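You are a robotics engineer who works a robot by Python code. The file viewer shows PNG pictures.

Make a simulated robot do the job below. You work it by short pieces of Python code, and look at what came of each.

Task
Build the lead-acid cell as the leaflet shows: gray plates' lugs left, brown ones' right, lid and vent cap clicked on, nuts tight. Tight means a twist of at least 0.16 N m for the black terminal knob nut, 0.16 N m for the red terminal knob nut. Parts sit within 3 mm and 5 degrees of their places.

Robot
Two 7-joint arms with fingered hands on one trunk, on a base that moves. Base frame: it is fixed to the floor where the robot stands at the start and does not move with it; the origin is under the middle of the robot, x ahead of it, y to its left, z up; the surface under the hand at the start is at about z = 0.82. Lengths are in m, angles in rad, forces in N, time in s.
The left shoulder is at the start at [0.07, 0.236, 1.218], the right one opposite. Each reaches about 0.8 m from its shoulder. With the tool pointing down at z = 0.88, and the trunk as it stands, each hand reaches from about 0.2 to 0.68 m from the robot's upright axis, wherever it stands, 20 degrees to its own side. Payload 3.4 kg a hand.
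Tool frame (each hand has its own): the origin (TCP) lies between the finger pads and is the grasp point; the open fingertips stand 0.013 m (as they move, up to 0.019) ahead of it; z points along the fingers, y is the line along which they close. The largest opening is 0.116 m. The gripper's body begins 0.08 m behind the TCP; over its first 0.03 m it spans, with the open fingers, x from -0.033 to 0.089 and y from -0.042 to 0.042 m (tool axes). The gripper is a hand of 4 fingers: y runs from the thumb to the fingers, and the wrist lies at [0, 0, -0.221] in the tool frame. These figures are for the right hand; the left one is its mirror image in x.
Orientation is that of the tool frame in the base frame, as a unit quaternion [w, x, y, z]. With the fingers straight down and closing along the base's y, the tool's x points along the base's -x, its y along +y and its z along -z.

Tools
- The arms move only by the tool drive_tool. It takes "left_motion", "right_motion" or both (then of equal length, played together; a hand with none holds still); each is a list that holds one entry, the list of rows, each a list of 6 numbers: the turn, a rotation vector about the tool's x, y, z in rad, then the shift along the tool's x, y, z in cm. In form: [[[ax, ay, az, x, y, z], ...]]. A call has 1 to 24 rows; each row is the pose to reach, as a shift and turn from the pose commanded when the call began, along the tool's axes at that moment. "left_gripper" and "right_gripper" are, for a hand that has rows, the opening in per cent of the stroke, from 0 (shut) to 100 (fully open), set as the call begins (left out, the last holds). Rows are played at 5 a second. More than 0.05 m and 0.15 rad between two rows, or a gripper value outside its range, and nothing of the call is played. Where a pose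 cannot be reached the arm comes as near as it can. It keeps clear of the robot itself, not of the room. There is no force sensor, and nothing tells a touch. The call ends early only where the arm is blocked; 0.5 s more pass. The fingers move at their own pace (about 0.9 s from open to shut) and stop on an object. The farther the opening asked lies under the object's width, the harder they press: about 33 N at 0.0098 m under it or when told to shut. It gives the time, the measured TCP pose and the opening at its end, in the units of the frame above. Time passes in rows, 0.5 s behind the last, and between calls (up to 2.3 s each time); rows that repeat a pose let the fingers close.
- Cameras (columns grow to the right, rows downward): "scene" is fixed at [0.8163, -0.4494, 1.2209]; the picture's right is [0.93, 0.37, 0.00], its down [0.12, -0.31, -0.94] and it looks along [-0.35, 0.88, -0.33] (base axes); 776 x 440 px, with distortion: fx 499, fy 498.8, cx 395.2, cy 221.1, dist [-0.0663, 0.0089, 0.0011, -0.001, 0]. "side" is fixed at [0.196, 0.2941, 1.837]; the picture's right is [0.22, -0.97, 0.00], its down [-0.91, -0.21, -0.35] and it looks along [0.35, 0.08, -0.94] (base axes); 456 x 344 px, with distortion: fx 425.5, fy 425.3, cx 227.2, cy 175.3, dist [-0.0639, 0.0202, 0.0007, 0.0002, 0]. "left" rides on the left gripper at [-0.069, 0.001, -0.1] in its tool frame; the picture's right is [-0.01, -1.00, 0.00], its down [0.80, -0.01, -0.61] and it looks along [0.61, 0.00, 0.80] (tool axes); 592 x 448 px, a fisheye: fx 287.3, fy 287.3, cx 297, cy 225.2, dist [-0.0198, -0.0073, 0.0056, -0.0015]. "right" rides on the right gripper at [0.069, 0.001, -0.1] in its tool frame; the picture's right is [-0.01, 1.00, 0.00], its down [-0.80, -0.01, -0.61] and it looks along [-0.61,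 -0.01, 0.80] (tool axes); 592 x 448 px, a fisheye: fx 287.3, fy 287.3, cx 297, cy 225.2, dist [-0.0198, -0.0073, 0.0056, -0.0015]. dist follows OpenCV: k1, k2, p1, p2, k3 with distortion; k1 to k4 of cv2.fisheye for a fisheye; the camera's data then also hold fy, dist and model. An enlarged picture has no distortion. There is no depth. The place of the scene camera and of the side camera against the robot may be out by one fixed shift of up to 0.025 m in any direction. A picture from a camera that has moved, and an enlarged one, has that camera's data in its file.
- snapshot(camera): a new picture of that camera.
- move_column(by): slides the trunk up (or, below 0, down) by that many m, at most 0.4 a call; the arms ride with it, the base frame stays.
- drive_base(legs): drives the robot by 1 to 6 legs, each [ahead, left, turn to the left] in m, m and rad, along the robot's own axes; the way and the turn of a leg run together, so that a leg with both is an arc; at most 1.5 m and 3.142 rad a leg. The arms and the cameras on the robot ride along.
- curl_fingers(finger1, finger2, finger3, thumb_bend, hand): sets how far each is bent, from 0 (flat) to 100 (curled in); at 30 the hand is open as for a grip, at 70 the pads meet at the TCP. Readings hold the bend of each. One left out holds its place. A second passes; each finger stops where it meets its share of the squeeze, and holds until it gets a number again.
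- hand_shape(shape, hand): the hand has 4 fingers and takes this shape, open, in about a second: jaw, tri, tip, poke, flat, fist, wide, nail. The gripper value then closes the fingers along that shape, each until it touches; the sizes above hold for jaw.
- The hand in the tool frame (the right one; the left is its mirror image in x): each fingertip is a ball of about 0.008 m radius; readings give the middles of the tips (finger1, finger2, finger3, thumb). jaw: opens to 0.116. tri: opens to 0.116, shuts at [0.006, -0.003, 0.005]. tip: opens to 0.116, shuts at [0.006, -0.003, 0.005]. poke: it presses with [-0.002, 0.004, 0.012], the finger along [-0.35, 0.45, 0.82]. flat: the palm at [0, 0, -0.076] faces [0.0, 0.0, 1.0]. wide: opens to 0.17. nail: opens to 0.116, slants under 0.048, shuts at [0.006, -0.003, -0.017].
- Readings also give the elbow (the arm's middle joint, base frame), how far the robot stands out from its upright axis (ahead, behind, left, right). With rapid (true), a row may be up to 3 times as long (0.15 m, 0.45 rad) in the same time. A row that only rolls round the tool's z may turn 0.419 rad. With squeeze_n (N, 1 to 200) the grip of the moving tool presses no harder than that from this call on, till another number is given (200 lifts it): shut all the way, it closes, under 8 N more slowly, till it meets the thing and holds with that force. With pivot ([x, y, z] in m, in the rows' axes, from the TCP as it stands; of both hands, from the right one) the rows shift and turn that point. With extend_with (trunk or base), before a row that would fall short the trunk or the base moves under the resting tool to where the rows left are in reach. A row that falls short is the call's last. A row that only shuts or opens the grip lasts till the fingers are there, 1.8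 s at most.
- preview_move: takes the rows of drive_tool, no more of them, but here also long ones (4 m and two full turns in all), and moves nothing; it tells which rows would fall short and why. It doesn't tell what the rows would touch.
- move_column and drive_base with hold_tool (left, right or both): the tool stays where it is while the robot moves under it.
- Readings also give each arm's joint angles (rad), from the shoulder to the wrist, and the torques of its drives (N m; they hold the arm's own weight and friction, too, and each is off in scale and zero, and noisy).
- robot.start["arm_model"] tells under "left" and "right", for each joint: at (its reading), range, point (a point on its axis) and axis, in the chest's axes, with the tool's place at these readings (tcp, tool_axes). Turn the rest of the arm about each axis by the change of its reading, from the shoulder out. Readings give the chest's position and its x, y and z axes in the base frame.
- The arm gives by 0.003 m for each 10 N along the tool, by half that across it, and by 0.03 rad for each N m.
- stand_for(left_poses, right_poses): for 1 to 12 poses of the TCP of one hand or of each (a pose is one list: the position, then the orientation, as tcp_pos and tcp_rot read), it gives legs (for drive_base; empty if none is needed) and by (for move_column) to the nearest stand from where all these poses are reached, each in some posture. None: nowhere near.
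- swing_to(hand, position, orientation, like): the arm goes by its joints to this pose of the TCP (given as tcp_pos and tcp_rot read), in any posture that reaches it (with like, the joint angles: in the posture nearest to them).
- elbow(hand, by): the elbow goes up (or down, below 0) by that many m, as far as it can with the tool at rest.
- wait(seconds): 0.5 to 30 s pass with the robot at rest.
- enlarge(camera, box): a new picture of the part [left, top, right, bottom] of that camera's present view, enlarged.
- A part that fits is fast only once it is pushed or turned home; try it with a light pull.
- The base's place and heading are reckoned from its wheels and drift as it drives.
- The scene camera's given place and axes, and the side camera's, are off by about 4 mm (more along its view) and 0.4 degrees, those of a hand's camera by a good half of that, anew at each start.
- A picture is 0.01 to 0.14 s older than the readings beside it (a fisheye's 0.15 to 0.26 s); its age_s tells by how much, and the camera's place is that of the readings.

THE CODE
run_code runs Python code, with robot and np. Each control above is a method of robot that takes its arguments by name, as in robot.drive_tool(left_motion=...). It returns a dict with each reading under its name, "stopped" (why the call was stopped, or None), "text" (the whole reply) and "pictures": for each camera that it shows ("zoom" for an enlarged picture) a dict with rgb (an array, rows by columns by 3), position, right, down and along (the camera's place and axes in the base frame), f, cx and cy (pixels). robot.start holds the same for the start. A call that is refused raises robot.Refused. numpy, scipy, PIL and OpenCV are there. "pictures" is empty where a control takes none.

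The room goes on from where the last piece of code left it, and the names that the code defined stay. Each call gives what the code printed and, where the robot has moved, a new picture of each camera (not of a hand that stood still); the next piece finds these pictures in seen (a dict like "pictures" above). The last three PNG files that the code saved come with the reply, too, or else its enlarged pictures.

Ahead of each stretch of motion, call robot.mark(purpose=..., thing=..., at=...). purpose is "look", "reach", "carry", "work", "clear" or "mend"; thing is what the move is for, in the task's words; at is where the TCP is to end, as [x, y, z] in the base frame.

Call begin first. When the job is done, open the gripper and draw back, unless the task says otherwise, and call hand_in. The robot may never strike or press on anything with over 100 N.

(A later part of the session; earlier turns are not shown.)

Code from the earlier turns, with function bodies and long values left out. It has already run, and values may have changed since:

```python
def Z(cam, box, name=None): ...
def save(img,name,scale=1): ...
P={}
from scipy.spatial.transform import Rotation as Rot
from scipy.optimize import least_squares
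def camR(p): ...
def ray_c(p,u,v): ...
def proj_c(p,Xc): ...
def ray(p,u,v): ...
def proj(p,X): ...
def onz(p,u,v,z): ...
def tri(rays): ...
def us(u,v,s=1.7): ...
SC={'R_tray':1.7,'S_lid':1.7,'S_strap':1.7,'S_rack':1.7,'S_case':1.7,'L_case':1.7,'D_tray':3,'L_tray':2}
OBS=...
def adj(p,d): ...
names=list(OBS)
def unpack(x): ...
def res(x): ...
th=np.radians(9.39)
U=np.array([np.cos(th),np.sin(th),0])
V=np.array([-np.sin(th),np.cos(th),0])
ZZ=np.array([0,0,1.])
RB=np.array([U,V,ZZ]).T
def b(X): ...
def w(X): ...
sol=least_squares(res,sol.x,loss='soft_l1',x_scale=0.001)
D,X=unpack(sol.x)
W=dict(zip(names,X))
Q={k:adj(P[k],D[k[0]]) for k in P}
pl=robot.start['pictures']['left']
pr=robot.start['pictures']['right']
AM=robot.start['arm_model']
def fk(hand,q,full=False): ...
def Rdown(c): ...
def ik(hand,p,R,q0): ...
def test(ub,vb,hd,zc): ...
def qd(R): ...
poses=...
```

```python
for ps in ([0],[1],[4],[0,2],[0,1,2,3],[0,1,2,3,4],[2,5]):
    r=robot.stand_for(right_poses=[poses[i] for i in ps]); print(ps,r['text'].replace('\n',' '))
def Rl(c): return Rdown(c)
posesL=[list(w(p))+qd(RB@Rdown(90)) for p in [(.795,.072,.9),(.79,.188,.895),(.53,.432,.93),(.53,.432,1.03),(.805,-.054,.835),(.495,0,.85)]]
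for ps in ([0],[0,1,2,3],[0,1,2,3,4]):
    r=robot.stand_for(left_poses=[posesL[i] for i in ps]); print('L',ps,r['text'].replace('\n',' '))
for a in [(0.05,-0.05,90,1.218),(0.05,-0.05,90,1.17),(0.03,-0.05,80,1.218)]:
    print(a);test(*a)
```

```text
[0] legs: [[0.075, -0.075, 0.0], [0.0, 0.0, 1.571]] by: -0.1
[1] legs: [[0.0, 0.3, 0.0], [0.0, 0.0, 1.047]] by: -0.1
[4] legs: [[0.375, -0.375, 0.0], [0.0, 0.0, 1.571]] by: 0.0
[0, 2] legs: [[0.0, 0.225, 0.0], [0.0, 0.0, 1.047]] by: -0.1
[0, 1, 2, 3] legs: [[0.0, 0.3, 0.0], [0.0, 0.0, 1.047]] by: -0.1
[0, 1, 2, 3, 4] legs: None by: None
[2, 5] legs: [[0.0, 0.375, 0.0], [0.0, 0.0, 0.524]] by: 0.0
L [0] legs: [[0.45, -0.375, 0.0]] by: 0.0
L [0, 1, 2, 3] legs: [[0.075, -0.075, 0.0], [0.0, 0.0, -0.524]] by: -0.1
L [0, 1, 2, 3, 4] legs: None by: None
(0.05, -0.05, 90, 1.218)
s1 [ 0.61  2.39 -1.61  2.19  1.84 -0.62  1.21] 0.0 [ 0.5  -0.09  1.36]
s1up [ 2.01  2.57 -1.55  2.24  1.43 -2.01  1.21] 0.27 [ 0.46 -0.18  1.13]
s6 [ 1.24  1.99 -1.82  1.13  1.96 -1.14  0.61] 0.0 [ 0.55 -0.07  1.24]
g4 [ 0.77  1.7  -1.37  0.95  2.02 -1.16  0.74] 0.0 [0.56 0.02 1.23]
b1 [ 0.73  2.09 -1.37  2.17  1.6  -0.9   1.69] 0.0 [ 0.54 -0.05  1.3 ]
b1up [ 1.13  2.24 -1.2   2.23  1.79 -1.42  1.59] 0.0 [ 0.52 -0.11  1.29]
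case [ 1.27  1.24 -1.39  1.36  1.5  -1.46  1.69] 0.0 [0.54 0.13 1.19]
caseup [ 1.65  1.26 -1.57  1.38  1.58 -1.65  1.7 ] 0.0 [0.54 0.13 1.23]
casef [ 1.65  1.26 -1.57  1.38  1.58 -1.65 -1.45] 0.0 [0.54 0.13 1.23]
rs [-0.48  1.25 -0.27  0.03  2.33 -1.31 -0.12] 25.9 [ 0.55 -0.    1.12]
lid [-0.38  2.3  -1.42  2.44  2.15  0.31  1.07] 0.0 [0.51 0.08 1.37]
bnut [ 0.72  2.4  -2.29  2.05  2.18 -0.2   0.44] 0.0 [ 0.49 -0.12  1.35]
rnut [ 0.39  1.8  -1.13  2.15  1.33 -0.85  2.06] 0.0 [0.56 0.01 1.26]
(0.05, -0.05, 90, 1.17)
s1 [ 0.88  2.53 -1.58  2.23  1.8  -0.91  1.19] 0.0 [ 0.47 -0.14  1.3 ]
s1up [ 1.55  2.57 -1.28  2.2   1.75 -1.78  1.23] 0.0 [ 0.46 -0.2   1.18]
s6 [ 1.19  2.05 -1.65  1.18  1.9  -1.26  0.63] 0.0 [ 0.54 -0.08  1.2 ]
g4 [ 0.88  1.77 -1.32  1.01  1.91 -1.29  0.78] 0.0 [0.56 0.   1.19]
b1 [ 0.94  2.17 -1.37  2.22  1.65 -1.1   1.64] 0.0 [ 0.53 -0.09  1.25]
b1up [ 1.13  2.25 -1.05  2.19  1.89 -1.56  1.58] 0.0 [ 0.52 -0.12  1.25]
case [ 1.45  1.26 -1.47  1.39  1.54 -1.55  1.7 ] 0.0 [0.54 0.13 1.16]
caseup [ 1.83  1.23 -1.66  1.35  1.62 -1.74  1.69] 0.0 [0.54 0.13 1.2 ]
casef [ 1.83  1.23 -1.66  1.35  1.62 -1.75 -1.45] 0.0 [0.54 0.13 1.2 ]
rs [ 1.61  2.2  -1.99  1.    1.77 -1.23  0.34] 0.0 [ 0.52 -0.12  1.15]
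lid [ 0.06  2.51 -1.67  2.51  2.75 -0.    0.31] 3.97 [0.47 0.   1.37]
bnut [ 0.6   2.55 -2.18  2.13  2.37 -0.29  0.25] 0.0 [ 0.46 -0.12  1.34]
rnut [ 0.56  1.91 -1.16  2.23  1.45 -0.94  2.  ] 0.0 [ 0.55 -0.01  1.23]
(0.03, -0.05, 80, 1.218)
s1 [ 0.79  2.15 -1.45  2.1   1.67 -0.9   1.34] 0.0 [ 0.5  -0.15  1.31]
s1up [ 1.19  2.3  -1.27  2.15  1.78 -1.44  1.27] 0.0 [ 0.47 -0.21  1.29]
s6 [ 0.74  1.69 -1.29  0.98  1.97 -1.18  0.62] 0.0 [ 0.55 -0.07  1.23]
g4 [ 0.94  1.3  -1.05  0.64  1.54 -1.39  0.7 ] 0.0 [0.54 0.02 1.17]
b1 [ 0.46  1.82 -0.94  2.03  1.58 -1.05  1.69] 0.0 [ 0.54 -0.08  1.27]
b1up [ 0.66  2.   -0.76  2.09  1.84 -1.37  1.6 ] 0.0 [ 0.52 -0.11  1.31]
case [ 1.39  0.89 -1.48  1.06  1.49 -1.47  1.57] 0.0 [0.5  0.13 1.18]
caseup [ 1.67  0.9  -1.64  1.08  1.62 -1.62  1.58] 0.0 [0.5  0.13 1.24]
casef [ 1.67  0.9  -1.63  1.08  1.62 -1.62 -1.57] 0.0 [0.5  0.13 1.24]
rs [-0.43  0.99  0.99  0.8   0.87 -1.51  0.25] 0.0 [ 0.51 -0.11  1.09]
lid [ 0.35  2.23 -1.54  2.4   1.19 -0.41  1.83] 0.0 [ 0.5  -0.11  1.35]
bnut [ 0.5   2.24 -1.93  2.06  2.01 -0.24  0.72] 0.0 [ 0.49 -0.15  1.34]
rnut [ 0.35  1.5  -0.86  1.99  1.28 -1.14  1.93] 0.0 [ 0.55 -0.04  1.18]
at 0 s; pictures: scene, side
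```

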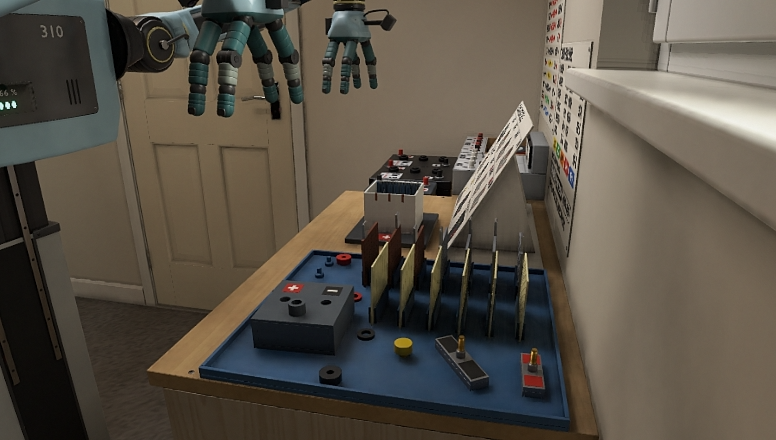

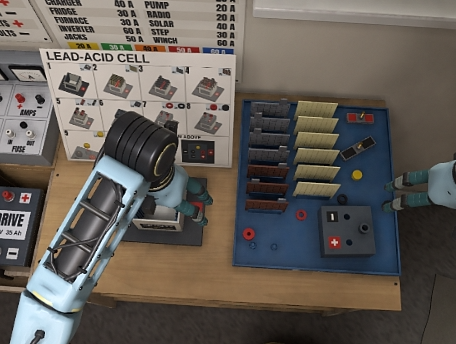

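```python
def test2(ub,vb,hd,zc):
    Rb=Rot.from_euler('z',hd,degrees=True).as_matrix(); c0=np.array([ub,vb,zc]); rg=np.array(AM['right']['range'])
    out=[]
    for n,p,c in [('s1',(.585,.072,.9),90),('s1up',(.585,.072,1.03),90),('s6',(.795,.072,.9),90),('g4',(.79,.188,.895),90),('b1',(.54,.188,.895),90),('b1up',(.54,.188,1.03),90),('case',(.53,.432,.93),90),('caseup',(.53,.432,1.03),90),('casef',(.53,.432,1.03),-90),('rs',(.805,-.054,.835),90),('lid',(.495,0,.85),90),('lidup',(.495,0.05,1.0),90),('bnut',(.569,-.11,.83),90),('rnut',(.479,.224,.83),90)]:
        best=None
        for q0 in ([0.8,1.2,-1.0,1.3,1.5,-1.3,0.8 if c>0 else -1],[0.5,1.9,-1.3,2.0,1.6,-0.9,1.2 if c>0 else -1]):
            q,e=ik('right',Rb.T@(np.array(p)-c0),Rb.T@Rdown(c),np.array(q0))
            m=np.min(np.minimum(q-rg[:,0],rg[:,1]-q))-e
            if best is None or m>best[0]: best=(m,q)
        out.append('%s %.2f'%(n,best[0]))
    print((ub,vb,hd,zc),' '.join(out))
for a in [(0.045,0.16,55,1.218),(0.045,0.16,55,1.17),(0.045,0.12,55,1.17),(0.045,0.16,48,1.17),(0.045,0.10,62,1.17),(0.045,0.14,55,1.19)]: test2(*a)
```

```text
(0.045, 0.16, 55, 1.218) s1 0.34 s1up 0.29 s6 0.68 g4 0.62 b1 0.26 b1up 0.20 case 0.56 caseup 0.44 casef 0.44 rs 0.60 lid 0.15 lidup -12.98 bnut 0.39 rnut 0.25
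(0.045, 0.16, 55, 1.17) s1 0.30 s1up 0.31 s6 0.57 g4 0.53 b1 0.21 b1up 0.24 case 0.50 caseup 0.38 casef 0.37 rs 0.76 lid 0.06 lidup -8.26 bnut 0.23 rnut 0.15
(0.045, 0.12, 55, 1.17) s1 0.31 s1up 0.33 s6 0.54 g4 0.52 b1 0.28 b1up 0.31 case 0.50 caseup 0.38 casef 0.38 rs 0.77 lid 0.02 lidup -9.46 bnut 0.26 rnut 0.25
(0.045, 0.16, 48, 1.17) s1 0.35 s1up 0.38 s6 0.52 g4 0.51 b1 0.30 b1up 0.32 case 0.51 caseup 0.40 casef 0.39 rs 0.66 lid 0.07 lidup -0.45 bnut 0.34 rnut 0.25
(0.045, 0.1, 62, 1.17) s1 0.27 s1up 0.29 s6 0.69 g4 0.53 b1 0.23 b1up 0.26 case 0.49 caseup 0.36 casef 0.36 rs 0.79 lid 0.00 lidup -16.22 bnut 0.18 rnut 0.20
(0.045, 0.14, 55, 1.19) s1 0.31 s1up 0.31 s6 0.60 g4 0.56 b1 0.26 b1up 0.25 case 0.53 caseup 0.41 casef 0.40 rs 0.76 lid 0.07 lidup -12.57 bnut 0.31 rnut 0.23
at 0 s; pictures: none, as the robot has not moved
```

```python
def leg_to(r,target):
    x,y,h=r['robot x, y, heading']; d=Rot.from_euler('z',-h).as_matrix()[:2,:2]@(np.array(target[:2])-[x,y]); t=target[2]-h
    Vm=np.array([[np.sin(t),-(1-np.cos(t))],[1-np.cos(t),np.sin(t)]])/t if abs(t)>1e-6 else np.eye(2)
    a=np.linalg.solve(Vm,d); return [float(a[0]),float(a[1]),float(t)]
tg=w([0.04,0.16,0]); leg=leg_to(robot.start,[tg[0],tg[1],th+np.radians(54)]); print(tg,leg)
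robot.mark(purpose='reach',thing='separators in the rack',at=[0.22,0.59,1.155])
LAST=robot.drive_base(legs=[leg]); print(LAST['text'])
```

```text
[0.0134 0.1644 0.    ] [0.10474247159037987, 0.1374031204286012, 1.1073642128392054]
time_s: 3.6
left_tcp_pos: [-0.2184, 0.7056, 1.1384]
left_tcp_rot: [0.0, -0.535, 0.845, -0.002]
left_finger_gap: 0.1159
left_shape: jaw
left_bend: [30.0, 30.0, 30.0, 30.0]
left_fingertips: [[-0.0195, 0.0662, 0.0053], [0.0194, 0.0662, 0.0049], [0.0195, -0.066, 0.0053], [-0.0189, -0.0662, 0.0046]]
left_joint angles: [-0.021, 1.772, 0.326, 1.803, 1.845, -1.813, 1.873]
left_joint torques: [6.22, 10.24, 6.09, -1.35, 0.09, 0.08, 0.03]
left_elbow: [-0.3965, 0.4685, 1.2828]
right_tcp_pos: [0.2051, 0.5996, 1.1548]
right_tcp_rot: [0.0, -0.534, 0.845, -0.002]
right_finger_gap: 0.1157
right_shape: jaw
right_bend: [30.0, 30.0, 30.0, 30.0]
right_fingertips: [[0.0197, 0.0655, 0.0044], [-0.0193, 0.0655, 0.0046], [-0.0195, -0.0656, 0.005], [0.0189, -0.0668, 0.0054]]
right_joint angles: [1.641, 0.075, -1.134, 1.267, 1.503, -2.012, -0.379]
right_joint torques: [18.62, 1.1, 3.39, 1.98, 0.1, -0.15, -0.06]
right_elbow: [0.3707, 0.3733, 1.2497]
trunk travel left (down, up): [-0.725, 0.215]
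robot x, y, heading: [0.0132, 0.1626, 1.13]
stands out: [0.521, 0.263, 0.569, 0.3]
chest position: [0.0159, 0.1671, 1.2177]
chest axes: [[0.429, 0.9033, -0.0025], [-0.9033, 0.429, -0.0021], [-0.0009, 0.0032, 1.0]]
at 4 s; pictures: scene, right, left, side
```

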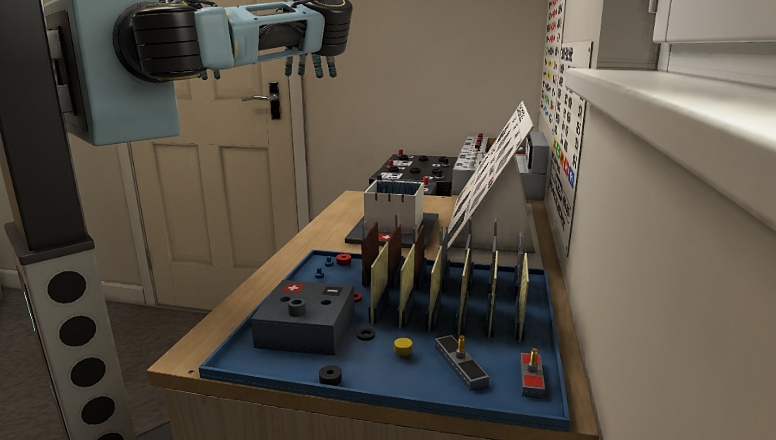

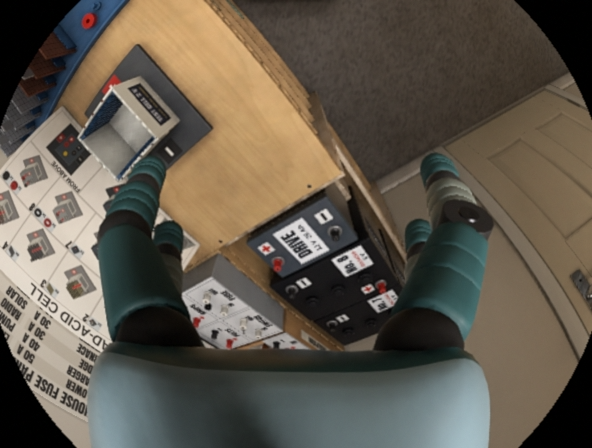

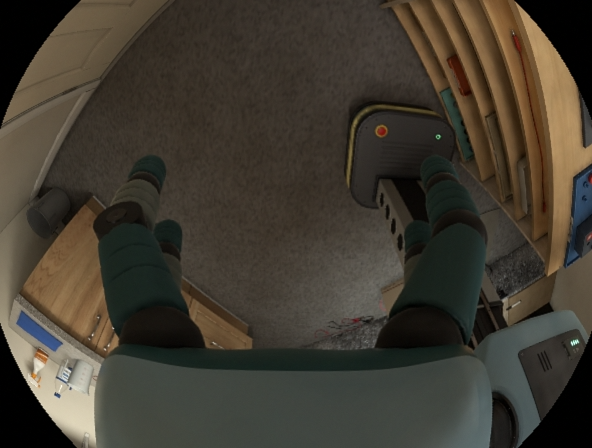

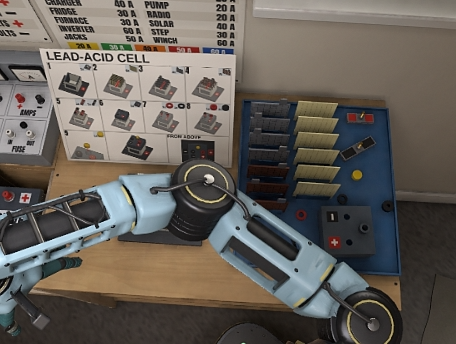

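```python
ps=[Z('side',bx) for bx in ([95,98,170,156],[110,125,185,175])]
save(np.hstack([ps[0]['rgb'][:340],ps[1]['rgb'][:340]]),'a.png',1.7)
P['R_case1']=Z('right',[70,35,220,185]); R1=LAST
save(P['R_case1']['rgb'],'b.png',1.7)
P['S_rack2']=Z('scene',[355,270,455,340]); save(P['S_rack2']['rgb'],'c.png',1.7)
```

```text
at 4 s; pictures: a.png, b.png, c.png
```

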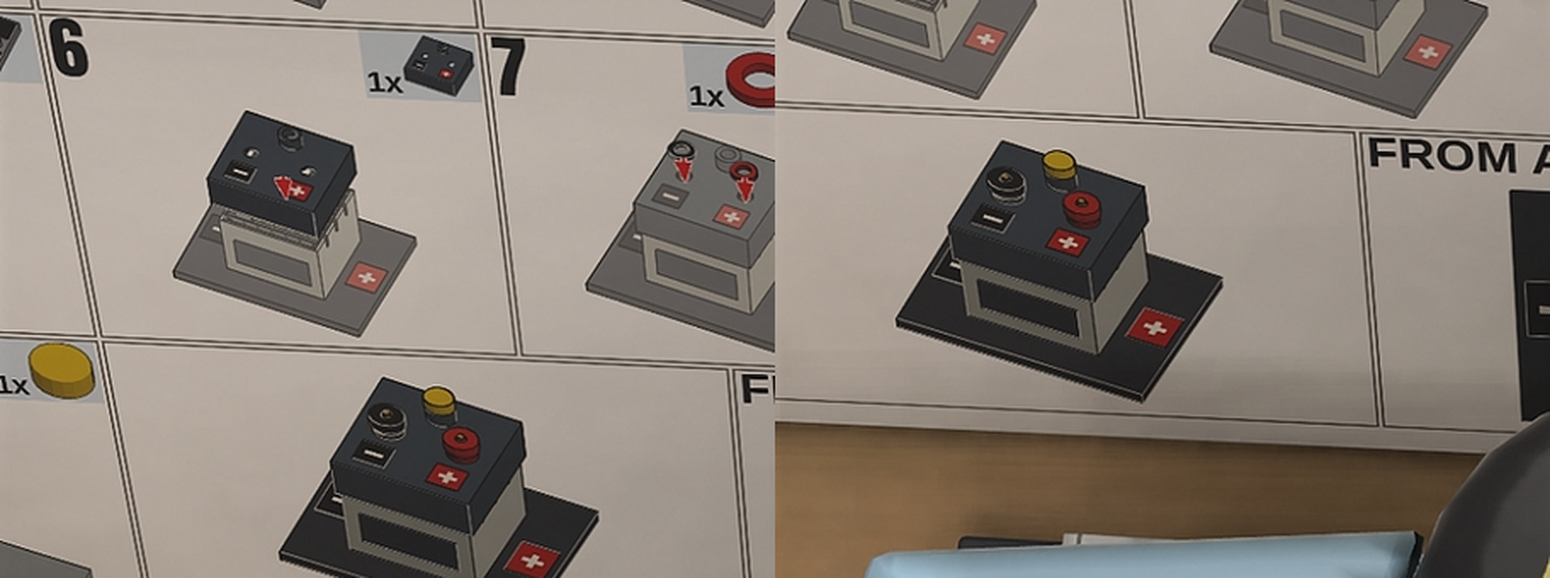

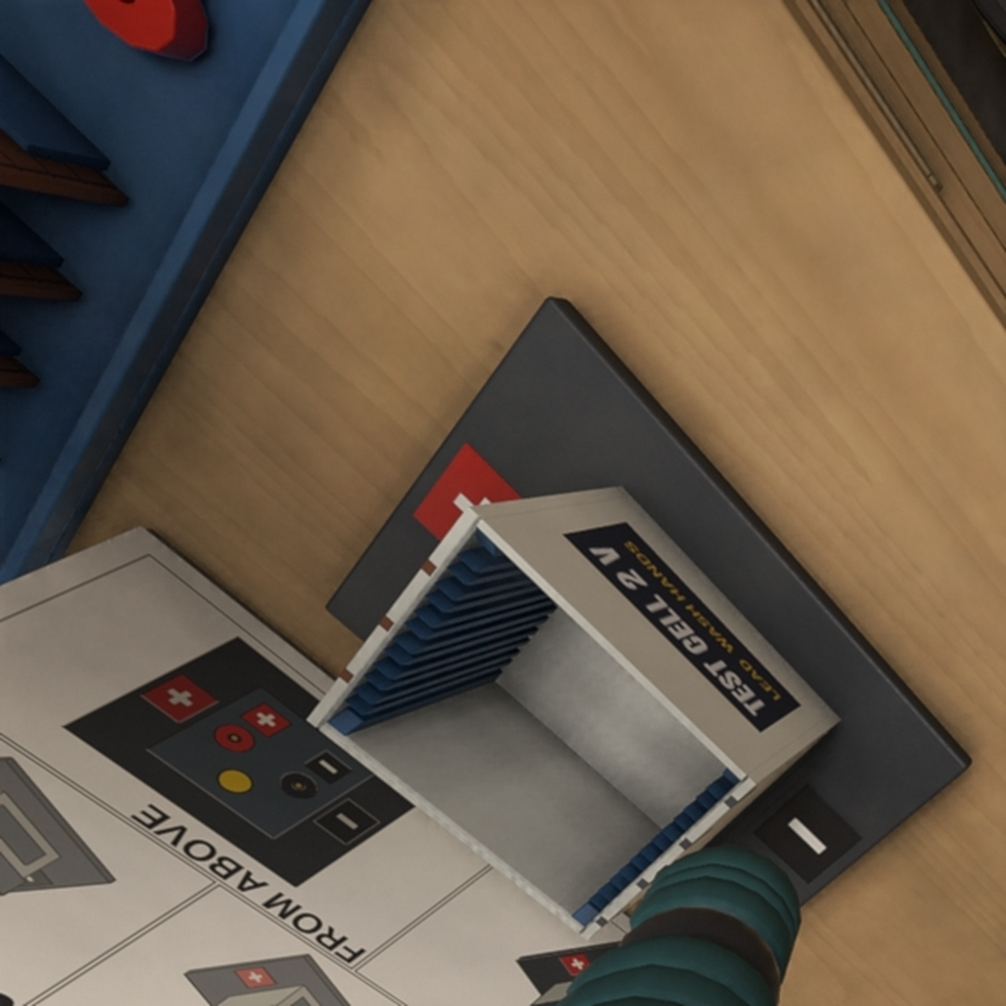

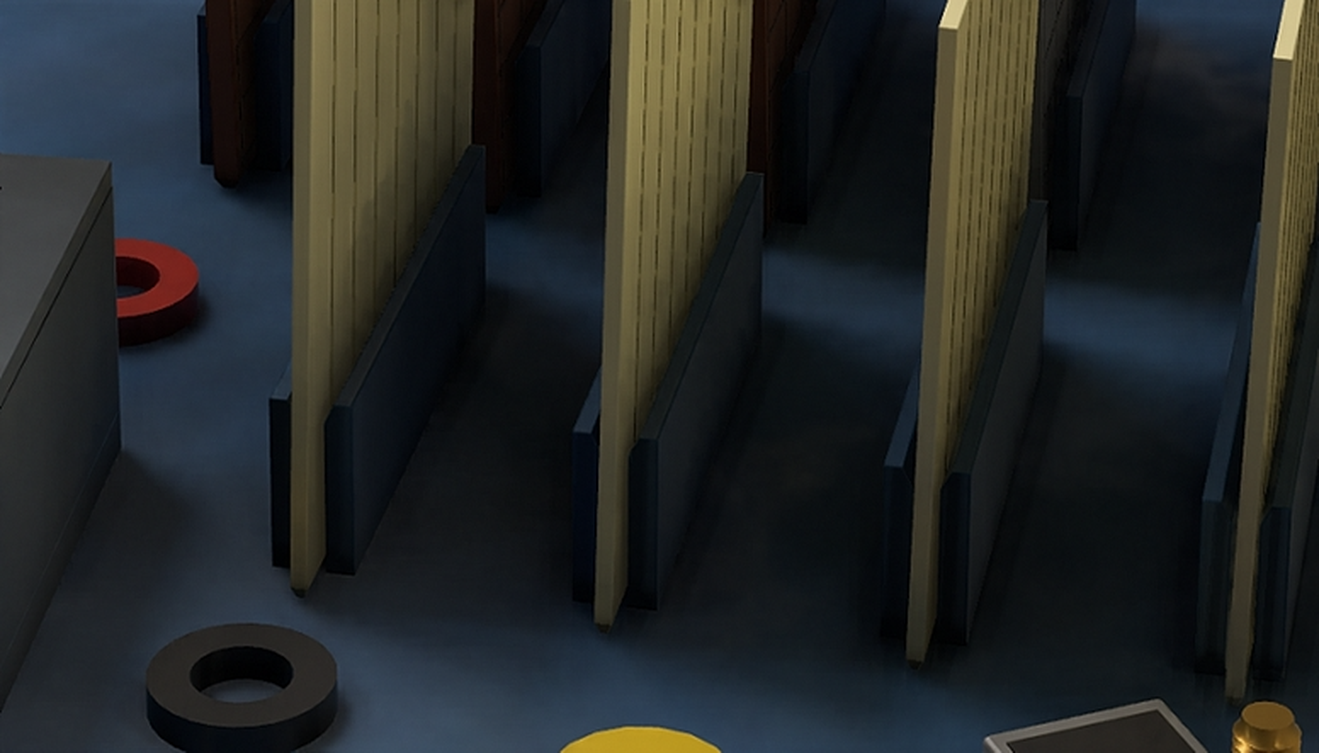

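```python
for n,uv in {'cNR':(470,507),'cFR':(306,719),'cFL':(584,938),'cNL':(757,781),'bNR':(551,299)}.items():
    print(n,b(onz(P['R_case1'],*us(*uv),W[n][2])),b(W[n]))
def q2R(q): return Rot.from_quat([q[1],q[2],q[3],q[0]]).as_matrix()
def meas(r=None,hand='right'):
    r=r or LAST; return np.array(r[hand+'_tcp_pos']),q2R(r[hand+'_tcp_rot'])
from scipy.spatial.transform import Slerp
def path(p0,R0,wps,vmax=0.04,wmax=0.14,blend=0.03,acc=0.02,vend=None):
    """wps: list of (p,R) in reported frame; rounded corners; returns poses, one per row"""
    Ps=[np.array(p0)]+[np.array(a[0],float) for a in wps]; Rs=[R0]+[a[1] for a in wps]
    # dense polyline in a metric where one unit = one full-speed row
    L=[max(np.linalg.norm(Ps[i+1]-Ps[i])/vmax,Rot.from_matrix(Rs[i].T@Rs[i+1]).magnitude()/wmax,1e-4) for i in range(len(wps))]
    S=np.r_[0,np.cumsum(L)]; sl=Slerp(S,Rot.from_matrix(np.array(Rs))); PP=np.array(Ps)
    def at(s):
        s=min(max(s,0),S[-1]); return np.array([np.interp(s,S,PP[:,k]) for k in range(3)]),sl(s)
    a=acc/vmax; T=S[-1]; tt=(2*np.sqrt(T/a) if T<1/a else T+1/a); n=max(1,int(np.ceil(tt-0.3)))
    def s_of(t):
        t=t*tt/n; ta=min(1/a,tt/2); vm=a*ta
        if t<ta: return .5*a*t*t
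        if t>tt-ta: return T-.5*a*(tt-t)**2
        return .5*a*ta*ta+vm*(t-ta)
    out=[]
    for i in range(1,n+1):
        s=s_of(i) if i<n else T; h=min(blend/vmax,s,T-s)
        if h>1e-6:
            sm=[at(x) for x in np.linspace(s-h,s+h,11)]
            out.append((np.mean([x[0] for x in sm],0),Rot.concatenate([x[1] for x in sm]).mean().as_matrix()))
        else: p,R=at(s); out.append((p,R.as_matrix()))
    return out
def rows_of(p0,R0,poses):
    rows=[];prev=np.zeros(3)
    for p,R in poses:
        rv=Rot.from_matrix(R0.T@R).as_rotvec(); n=np.linalg.norm(rv)
        if n>1e-6:
            alt=rv*(1-2*np.pi/n)
            if np.linalg.norm(alt-prev)<np.linalg.norm(rv-prev): rv=alt
        prev=rv; rows.append([float(x) for x in np.r_[rv,100*R0.T@(p-p0)]])
    return rows
p0,R0=meas()
wps=[(w([0.50,0.42,1.06]),RB@Rdown(160)),(w([0.585,0.072,0.99]),RB@Rdown(90))]
ps=path(p0,R0,wps,wmax=0.14); print(len(ps))
r=robot.preview_move(right_motion=[rows_of(p0,R0,ps[:24])]); print(r['text'])
```

```text
cNR [0.4777 0.3803 0.9163] [0.475  0.3801 0.9163]
cFR [0.5874 0.3795 0.9167] [0.584  0.3798 0.9167]
cFL [0.5883 0.4836 0.9163] [0.584  0.4849 0.9163]
cNL [0.4767 0.4847 0.9164] [0.4748 0.485  0.9164]
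bNR [0.4485 0.3345 0.8297] [0.4454 0.3333 0.8297]
21
every row is in reach
right fingertips at the last pose, as now bent (base frame): [[0.628, 0.193, 0.984], [0.634, 0.156, 0.984], [0.504, 0.134, 0.984], [0.498, 0.172, 0.984]]
at 4 s; pictures: scene, side
```

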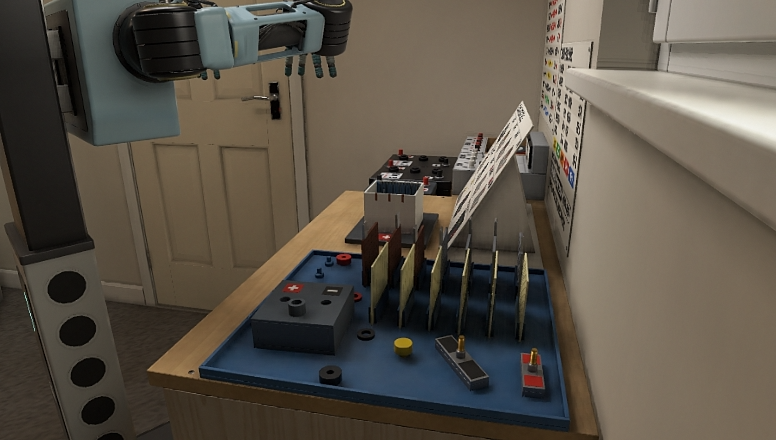

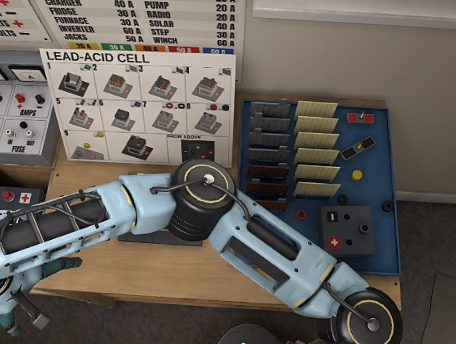

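```python
CMD=meas()
def brief(r):
    p,R=meas(r); Rb=RB.T@R
    print('t',r['time_s'],'stop',r['stopped'],'tcp',b(p),'c',round(np.degrees(np.arctan2(Rb[1,0],Rb[0,0])),2),'zax',Rb[:,2],'gap',r['right_finger_gap'],'q',r['right_joint angles'],'tq',r['right_joint torques'],'elb',b(r['right_elbow']),'chest z',r['chest position'][2])
def play(poses,grip=None,quiet=False,**kw):
    global CMD,LAST
    nch=int(np.ceil(len(poses)/24)); sz=int(np.ceil(len(poses)/nch))
    for i in range(0,len(poses),sz):
        ch=poses[i:i+sz]; a=dict(right_motion=[rows_of(*CMD,ch)],**kw)
        if grip is not None and i==0: a['right_gripper']=float(grip)
        LAST=robot.drive_tool(**a); CMD=ch[-1]
        if LAST['stopped'] or np.linalg.norm(meas()[0]-CMD[0])>0.012:
            print('!!',LAST['text']); CMD=meas(); raise RuntimeError('stopped')
    if not quiet: brief(LAST)
    return LAST
def BP(p,c): return (w(p),RB@(Rdown(c) if np.isscalar(c) else c))
def go(wps,grip=None,vmax=0.04,wmax=0.14,blend=0.03,acc=0.02,quiet=False,**kw):
    return play(path(*CMD,[BP(*x) for x in wps],vmax,wmax,blend,acc),grip,quiet,**kw)
def mark(purpose,thing,at): robot.mark(purpose=purpose,thing=thing,at=[float(x) for x in w(at)])
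mark('reach','separator',[0.587,0.072,0.905])
go([([0.50,0.42,1.06],160),([0.587,0.072,0.99],90),([0.587,0.072,0.95],90)],grip=14)
print(LAST['text'])
```

```text
t 8.6 stop None tcp [0.587  0.0693 0.9481] c 90.02 zax [-0.0041  0.0018 -1.    ] gap 0.0158 q [1.536, 2.182, -1.714, 2.197, 1.489, -1.419, 0.984] tq [-0.54, -0.21, 3.77, 1.34, 0.17, 0.02, -0.11] elb [ 0.3965 -0.1636  1.2185] chest z 1.2175
time_s: 8.6
left_tcp_pos: [-0.2162, 0.7036, 1.1385]
left_tcp_rot: [0.0, -0.535, 0.845, -0.001]
left_finger_gap: 0.1159
left_shape: jaw
left_bend: [30.0, 30.0, 30.0, 30.0]
left_fingertips: [[-0.0195, 0.0662, 0.0053], [0.0194, 0.0662, 0.0049], [0.0195, -0.066, 0.0053], [-0.0189, -0.0662, 0.0046]]
left_joint angles: [-0.031, 1.782, 0.328, 1.796, 1.852, -1.805, 1.866]
left_joint torques: [6.36, 10.02, 6.01, -1.62, -0.03, 0.02, 0.0]
left_elbow: [-0.3928, 0.4671, 1.282]
right_tcp_pos: [0.5678, 0.1641, 0.9481]
right_tcp_rot: [-0.002, 0.647, 0.763, -0.001]
right_finger_gap: 0.0158
right_shape: jaw
right_bend: [64.0, 64.0, 64.0, 65.0]
right_fingertips: [[0.0188, 0.0153, 0.0054], [-0.0186, 0.0155, 0.0049], [-0.0186, -0.0156, 0.0049], [0.0192, -0.016, 0.0051]]
right_joint angles: [1.536, 2.182, -1.714, 2.197, 1.489, -1.419, 0.984]
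right_joint torques: [-0.54, -0.21, 3.77, 1.34, 0.17, 0.02, -0.11]
right_elbow: [0.4179, -0.0967, 1.2185]
right joints allow a turn about the tool's z of: [1.92, -3.84]
trunk travel left (down, up): [-0.725, 0.215]
robot x, y, heading: [0.0132, 0.1626, 1.13]
stands out: [0.484, 0.263, 0.566, 0.56]
chest position: [0.0175, 0.1631, 1.2175]
chest axes: [[0.4291, 0.9032, -0.0009], [-0.9032, 0.4291, 0.0], [0.0004, 0.0008, 1.0]]
at 9 s; pictures: scene, right, side
```

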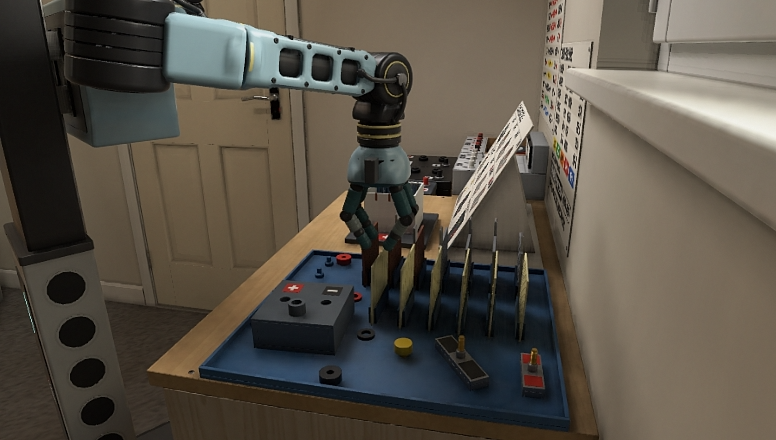

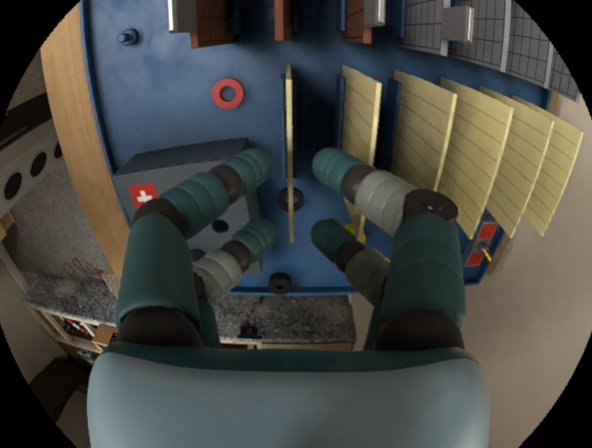

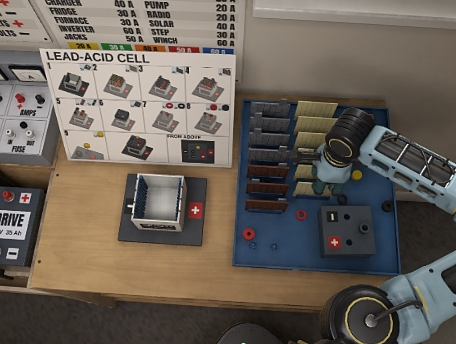

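```python
R2=LAST
P['R_a']=Z('right',[100,0,400,300]); P['R_b']=Z('right',[330,20,592,282]); P['S_f']=Z('scene',[310,150,470,290]); P['D_case']=Z('side',[115,165,215,250])
save(P['R_a']['rgb'],'a.png',2);save(P['R_b']['rgb'],'b.png',2);save(P['S_f']['rgb'],'c.png',2)
print(P['R_a']['position'],P['R_a']['right'],P['R_a']['down'],P['R_a']['along'])
for r,pp in ((robot.start,robot.start['pictures']['right']),(R1,R1['pictures']['right']),(R2,P['R_a'])):
    p,R=meas(r); print(R.T@(pp['position']-p), (R.T@camR(pp)).T.ravel())
```

```text
[0.5582 0.2299 1.0489] [ 0.988   0.1547 -0.0023] [ 0.1244 -0.7855  0.6061] [ 0.092  -0.5991 -0.7954]
Traceback (most recent call last):
  File "code16", line 6, in <module>
    for r,pp in ((robot.start,robot.start['pictures']['right']),(R1,R1['pictures']['right']),(R2,P['R_a'])):
                                                                    ~~~~~~~~~~~~~~^^^^^^^^^
KeyError: 'right'
at 9 s; pictures: a.png, b.png, c.png
```

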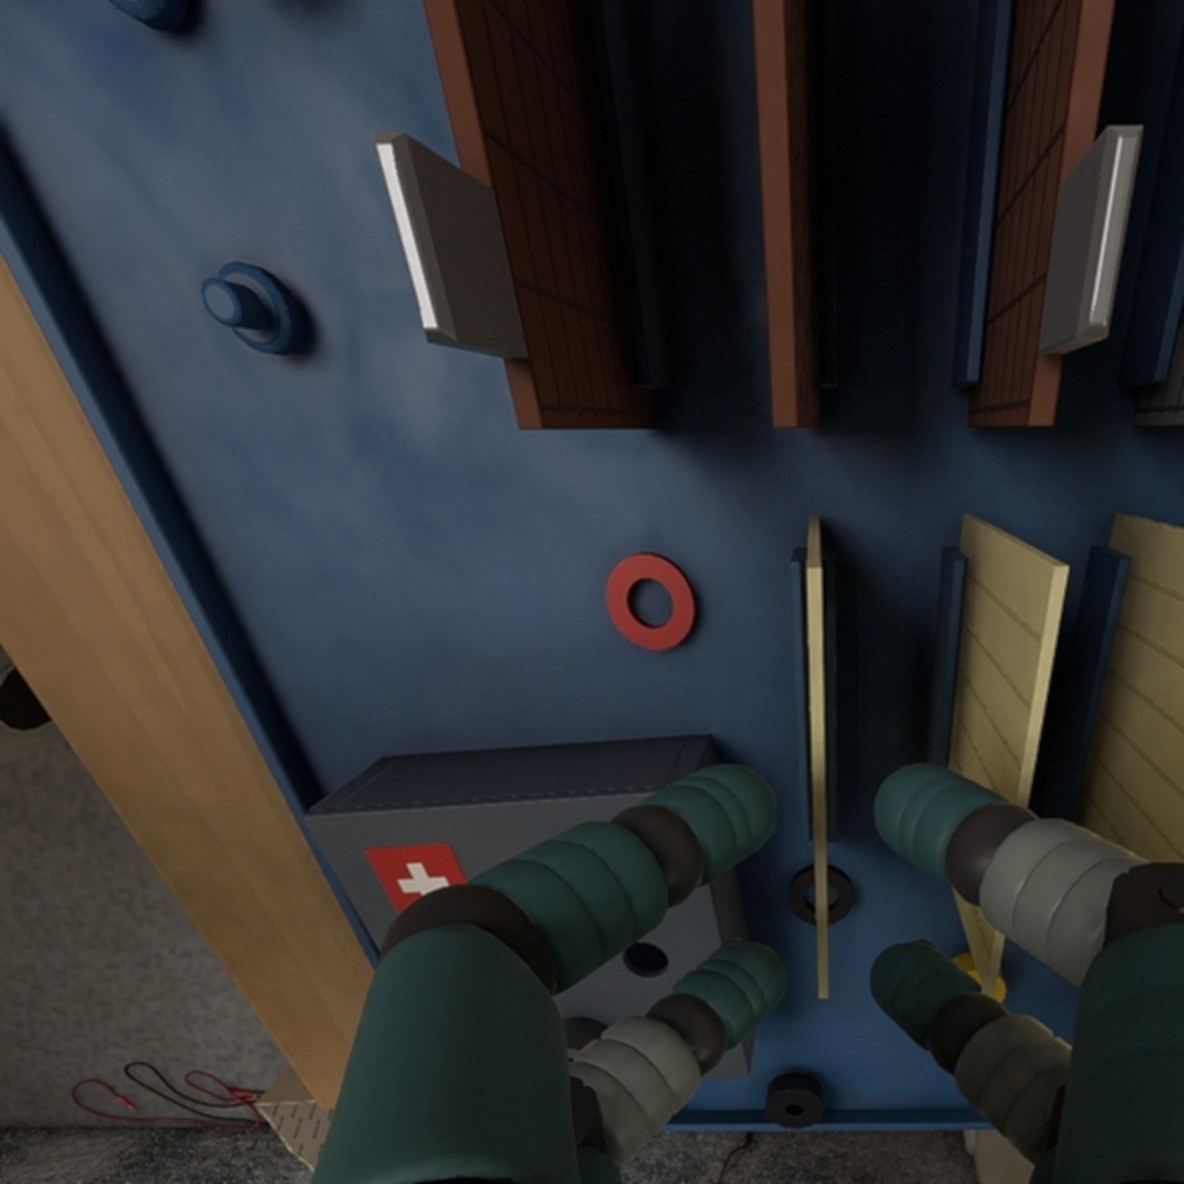

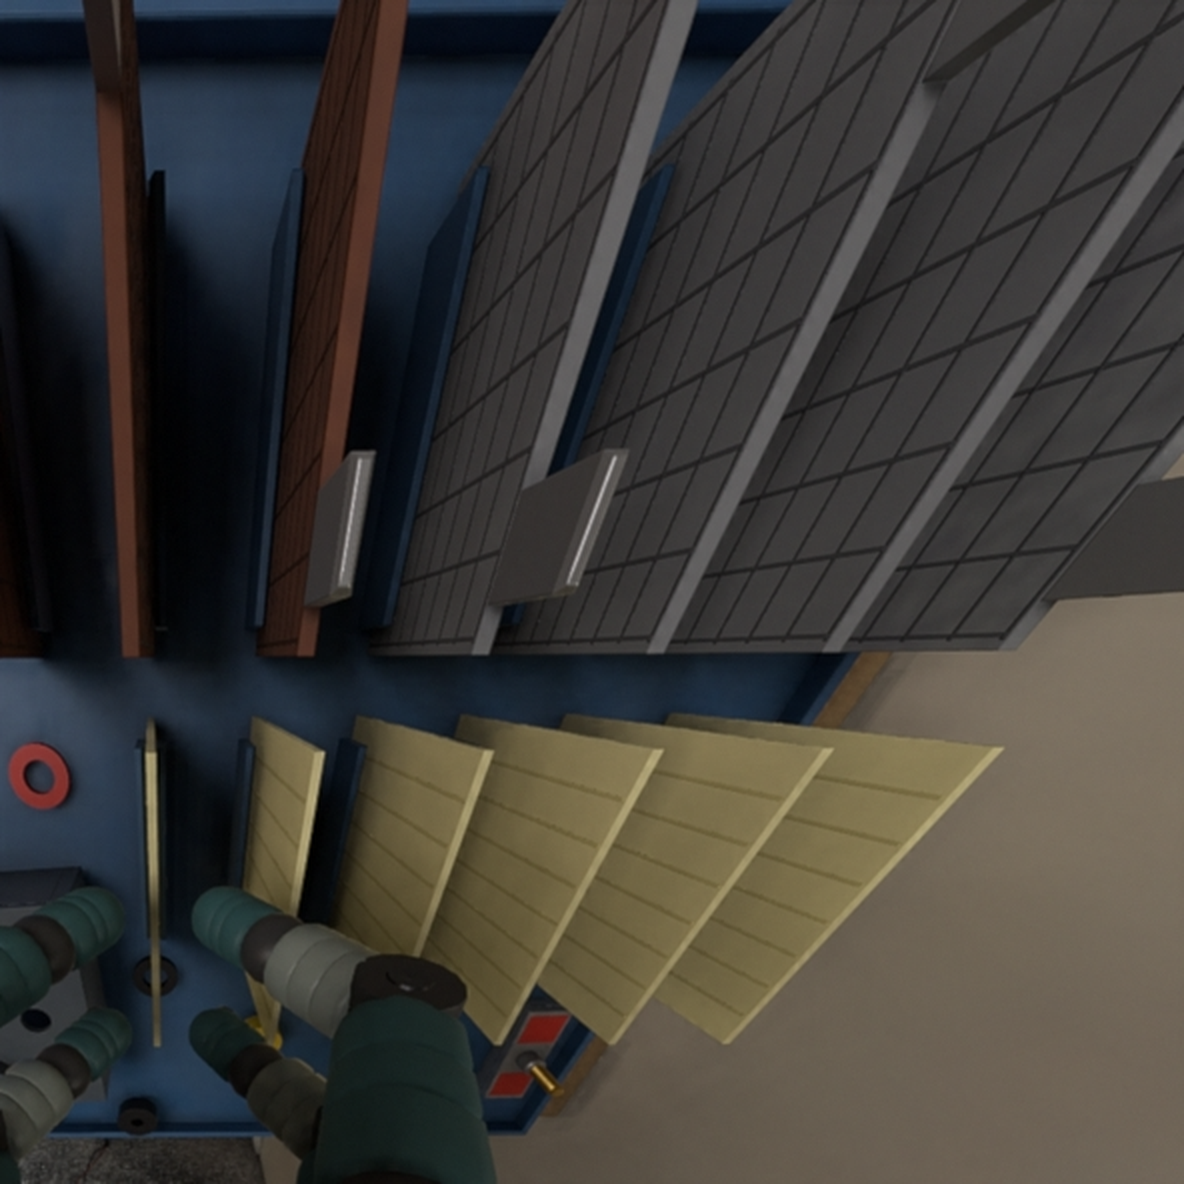

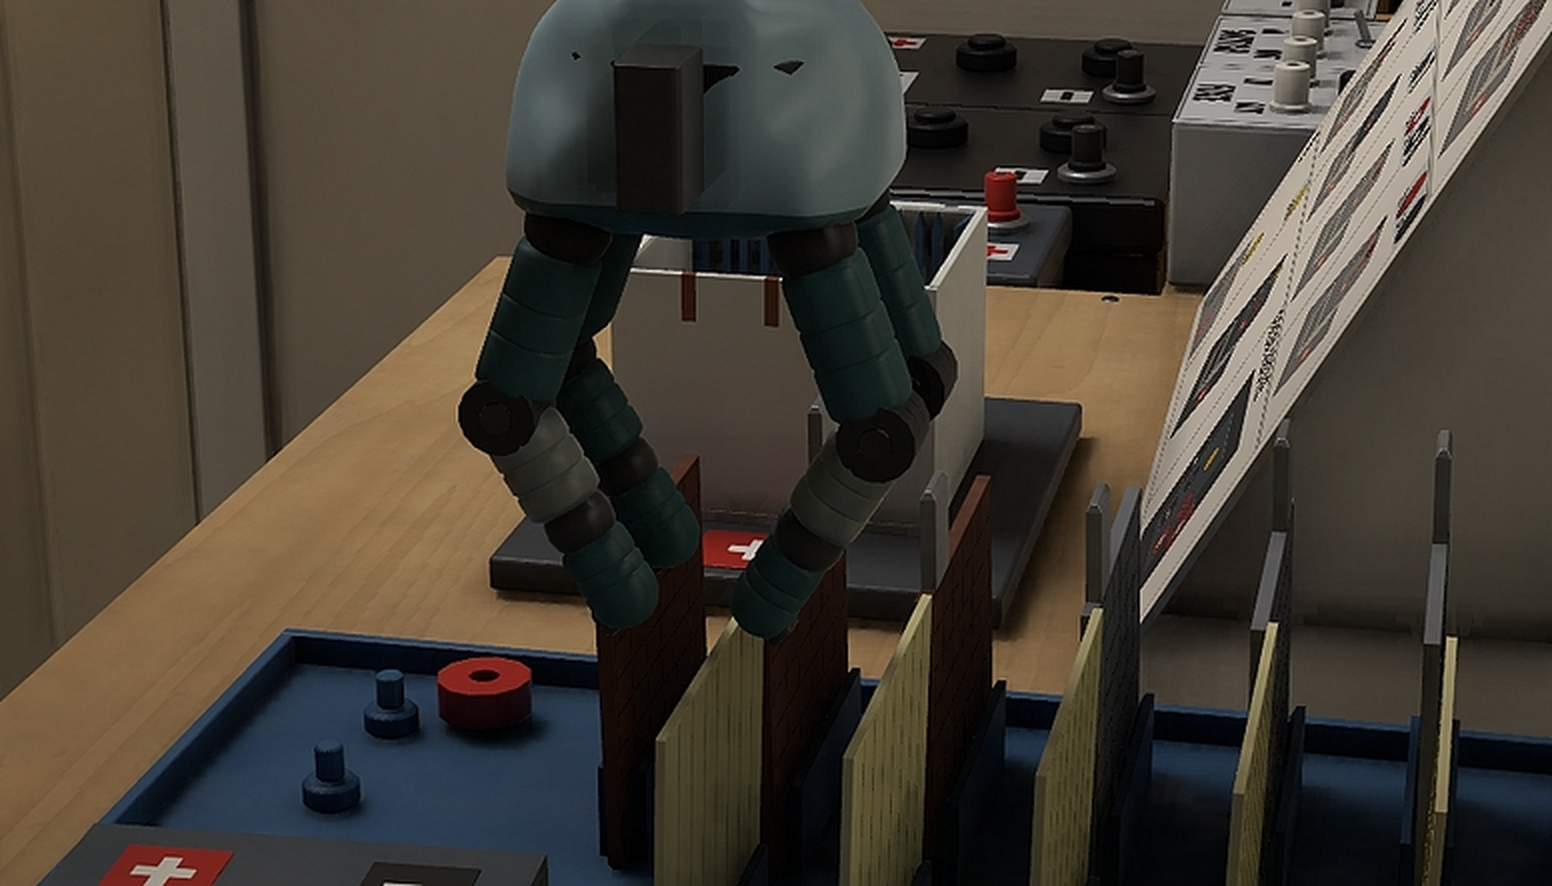

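```python
ms=[]
for r,pp in ((robot.start,robot.start['pictures']['right']),(R1,P['R_case1']),(R2,P['R_a'])):
    p,R=meas(r); ms.append((R.T@(pp['position']-p), R.T@camR(pp))); print(ms[-1][0], ms[-1][1].T.ravel())
MT=np.mean([m[0] for m in ms],0); MR=Rot.from_matrix([m[1] for m in ms]).mean().as_matrix()
save(P['D_case']['rgb'],'a.png',3)
SC.update({'R_a':2,'R_b':2,'S_f':2,'R_case1':1.7,'D_case':3})
add={
'cNR':{'R_case1':(470,507)},'cFR':{'R_case1':(306,719)},'cFL':{'R_case1':(584,938)},'cNL':{'R_case1':(757,781)},'bNR':{'R_case1':(551,299)},
's1l':{'R_a':(814,567),'R_b':(152,752)},'s1r':{'R_a':(823,997),'R_b':(157,1046)},
's2l':{'R_a':(1062,566),'R_b':(319,751)},
's3l':{'R_b':(488,750)},'s4l':{'R_b':(658,750)},'s4r':{'R_b':(499,1045)},'s5l':{'R_b':(828,749)},'s5r':{'R_b':(615,1045)},'s6l':{'R_b':(998,748)},'s6r':{'R_b':(729,1044)},
'b1r':{'R_a':(530,428)},'b2r':{'R_a':(785,427),'R_b':(130,656)},'g2r':{'R_b':(655,653)},'g3r':{'R_b':(832,652)},'g4r':{'R_b':(1008,650)},
'rwash':{'R_a':(650,603),'R_b':(39,776)},'bnut':{'R_a':(794,1110)},'lidA':{'R_a':(305,816)},'plus':{'R_a':(424,882)},'holeM':{'R_a':(646,959)},'rpost':{'R_b':(557,1090)},
}
for n in add: OBS[n].update(add[n])
# tangent lines on fingertip balls: (picture, reading, finger index, axis(0 col,1 row), value, side(+1: ball at lower values))
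TAN=[('R_a',R2,3,0,776,1),('R_a',R2,3,1,763,-1),('R_a',R2,0,0,874,-1),('R_a',R2,0,1,762,-1),('R_a',R2,2,0,786,1),('R_a',R2,2,1,940,-1),('R_a',R2,1,0,869,-1),('R_a',R2,1,1,940,-1),
 ('S_f',R2,2,0,659,1),('S_f',R2,2,1,628,1),('S_f',R2,1,0,731,-1),('S_f',R2,1,1,639,1),('S_f',R2,3,0,701,1),('S_f',R2,3,1,568,1)]
EP0={'R_tray','L_case','L_tray'}
def tool_of(p):
    R=camR(p)@MR.T; return np.array(p['position'])-R@MT,R
def setcam(p,pos,R):
    q=dict(p); q['position']=pos; q['right'],q['down'],q['along']=R.T; return q
def fixcam(p,c,CAL,ep0=False):
    if c in 'SD': return adj(p,CAL[c])
    if c=='L': q=adj(p,CAL['L'])
    else:
        t,R=tool_of(p); q=setcam(p,t+R@(MT+CAL['R'][:3]),R@Rot.from_rotvec(CAL['R'][3:]).as_matrix()@MR)
    if ep0:
        Rd=Rot.from_rotvec(CAL['E'][3:]).as_matrix(); c0=np.array([0.5,0.3,0.9]); q=setcam(q,Rd@(q['position']-c0)+c0+CAL['E'][:3],Rd@camR(q))
    return q
def unpack2(x):
    CAL={c:x[3+6*i:9+6*i].copy() for i,c in enumerate('LRSDE')}
    for c in 'SD': CAL[c][:3]+=x[:3]
    return CAL,x[33:].reshape(-1,3)
TOOLP={id(R2):tool_of(P['R_a'])}
def res2(x):
    CAL,X=unpack2(x); Q={k:fixcam(P[k],k[0],CAL,k in EP0) for k in SC}; r=[]
    for k in SC:
        idx=[i for i,n in enumerate(names) if k in OBS[n]]
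        if idx: r+=list(((proj(Q[k],X[idx])-np.array([us(*OBS[names[i]][k],SC[k]) for i in idx]))*SC[k]/1.5).ravel())
    for k,rd,fi,ax,val,sd in TAN:
        t,R=TOOLP[id(rd)]; Xc=camR(Q[k]).T@(t+R@np.array(rd['right_fingertips'][fi])-Q[k]['position'])
        a=((val+.5)/SC[k]-.5-Q[k]['cx' if ax==0 else 'cy'])/Q[k]['f']
        r.append(((a*Xc[2]-Xc[ax])/np.hypot(1,a)*sd-0.008)/0.0005)
    r+=list(x[:3]/0.015)
    for i,c in enumerate('LRSDE'):
        s={'L':(0.0015,0.003),'R':(0.0015,0.003),'S':(0.003,0.005),'D':(0.003,0.005),'E':(np.array([.005,.005,.001]),np.array([.001,.001,.01]))}[c]
        r+=list(x[3+6*i:6+6*i]/s[0])+list(x[6+6*i:9+6*i]/s[1])
    I={n:i for i,n in enumerate(names)}
    for grp in (['lidA','lidB','lidC','lidD'],['cFL','cFR','cNR','cNL'],['s1r','s1l','s2r','s2l','s3r','s3l','s4r','s4l','s5r','s5l','s6r','s6l']):
        z=X[[I[g] for g in grp],2]; r+=list((z-z.mean())/0.0003)
    return np.array(r)
x0=np.r_[sol.x[:27],np.zeros(6),sol.x[27:]]
sol2=least_squares(res2,x0,loss='soft_l1',x_scale=0.001)
CAL,X=unpack2(sol2.x); print(CAL,np.sqrt(np.mean(sol2.fun**2)))
W=dict(zip(names,X)); Q={k:fixcam(P[k],k[0],CAL,k in EP0) for k in SC}
for n in names:
    for k,uv in OBS[n].items():
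        e=(proj(Q[k],W[n])[0]-us(*uv,SC[k]))*SC[k]
        if np.hypot(*e)>2.5: print(n,k,e)
nobs=2*sum(len(OBS[n]) for n in names); print(sol2.fun[nobs:nobs+len(TAN)]*0.5)
for n in names: print(n,b(W[n]))
```

```text
[ 0.0678 -0.0003 -0.1003] [-0.008   1.     -0.0012 -0.7953 -0.0071 -0.6062 -0.6062 -0.0039  0.7953]
[ 0.0704 -0.0005 -0.1007] [-0.0099  1.     -0.0007 -0.7946 -0.0083 -0.607  -0.607  -0.0054  0.7947]
[ 0.0667  0.0009 -0.1007] [-0.0088  1.     -0.0018 -0.7943 -0.0081 -0.6075 -0.6075 -0.0039  0.7943]
{'L': array([ 0.0007, -0.0024,  0.0046, -0.0026,  0.0008, -0.0002]), 'R': array([ 0.0026,  0.002 , -0.0044, -0.0001,  0.0031, -0.0036]), 'S': array([ 0.0187, -0.0024, -0.015 , -0.0007, -0.0007,  0.0006]), 'D': array([ 0.0115, -0.0007, -0.0181,  0.0016,  0.0013,  0.0044]), 'E': array([ 0.0019, -0.0001, -0.0007,  0.0002,  0.0001,  0.0006])} 0.6374491388286414
lidB D_tray [-2.7993  0.3008]
lidD D_tray [2.669  0.5521]
s1r R_tray [-0.0673 -2.761 ]
s5r R_b [-2.6818 -0.7797]
b1r R_tray [-3.9397 -0.3426]
g1l S_rack [ 2.5282 -0.4703]
rpost R_tray [0.5353 3.0038]
cNL L_case [0.5498 2.7817]
cNL R_case1 [-1.3058  2.4129]
[-0.4526 -0.4649 -1.0701 -0.2118 -0.9691  0.3184 -0.8589  0.1601 -1.2071  0.2116 -0.6914  0.0223 -0.5851  0.1654]
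lidA [0.4375 0.0512 0.8709]
lidB [0.5479 0.0589 0.8707]
lidC [ 0.5555 -0.0568  0.8706]
lidD [ 0.4446 -0.0641  0.8707]
plus [0.4642 0.0294 0.8719]
minus [0.5239 0.0328 0.8716]
holeP [ 0.4663 -0.0046  0.8712]
holeM [ 0.5261 -0.0008  0.8709]
vent [ 0.4983 -0.0367  0.8871]
rnut [0.4792 0.2228 0.841 ]
bnut [ 0.5694 -0.111   0.8409]
rwash [0.5356 0.0986 0.8306]
bwash [ 0.5829 -0.0023  0.8305]
cap [ 0.6427 -0.0371  0.8452]
trayA [0.4049 0.2558 0.8356]
s1r [0.5861 0.0242 0.9195]
s1l [0.586  0.1198 0.9193]
s2r [0.6279 0.0243 0.9194]
s2l [0.6279 0.1198 0.9194]
s3r [0.6699 0.0245 0.9194]
s3l [0.6698 0.1198 0.9193]
s4r [0.7116 0.0246 0.9194]
s4l [0.7115 0.1197 0.9193]
s5r [0.7536 0.0244 0.9194]
s5l [0.7534 0.1197 0.9194]
s6r [0.7954 0.0246 0.9194]
s6l [0.7952 0.1197 0.9193]
b1l [0.5391 0.2349 0.9091]
b1r [0.54   0.1389 0.9109]
b2l [0.582  0.2349 0.9094]
b2r [0.5815 0.1389 0.91  ]
b3l [0.6235 0.2342 0.9096]
g1l [0.6653 0.2343 0.9095]
g2r [0.7072 0.1389 0.9097]
g3r [0.749  0.1389 0.9098]
g4r [0.7907 0.1391 0.9095]
rpost [ 0.8055 -0.0535  0.8676]
bpost [ 0.7178 -0.0437  0.8682]
bs1 [ 0.6809 -0.0105  0.8393]
bs2 [0.7017 0.0022 0.8398]
bs3 [ 0.7544 -0.0792  0.8398]
bs4 [ 0.734  -0.0913  0.8392]
rs1 [ 0.7922 -0.02    0.8387]
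rs2 [ 0.817  -0.0201  0.8395]
rs3 [ 0.8186 -0.0889  0.8391]
rs4 [ 0.7939 -0.0892  0.8387]
cFL [0.584  0.4835 0.9201]
cFR [0.5841 0.3788 0.9204]
cNR [0.4752 0.3789 0.9199]
cNL [0.4745 0.4838 0.92  ]
bFL [0.6133 0.5292 0.8341]
bNR [0.4456 0.3325 0.8333]
cplus [0.5296 0.3535 0.8352]
m1 [0.5016 0.3784 0.9206]
m2 [0.5296 0.3781 0.9208]
m3 [0.5574 0.3785 0.9209]
at 9 s; pictures: a.png
```

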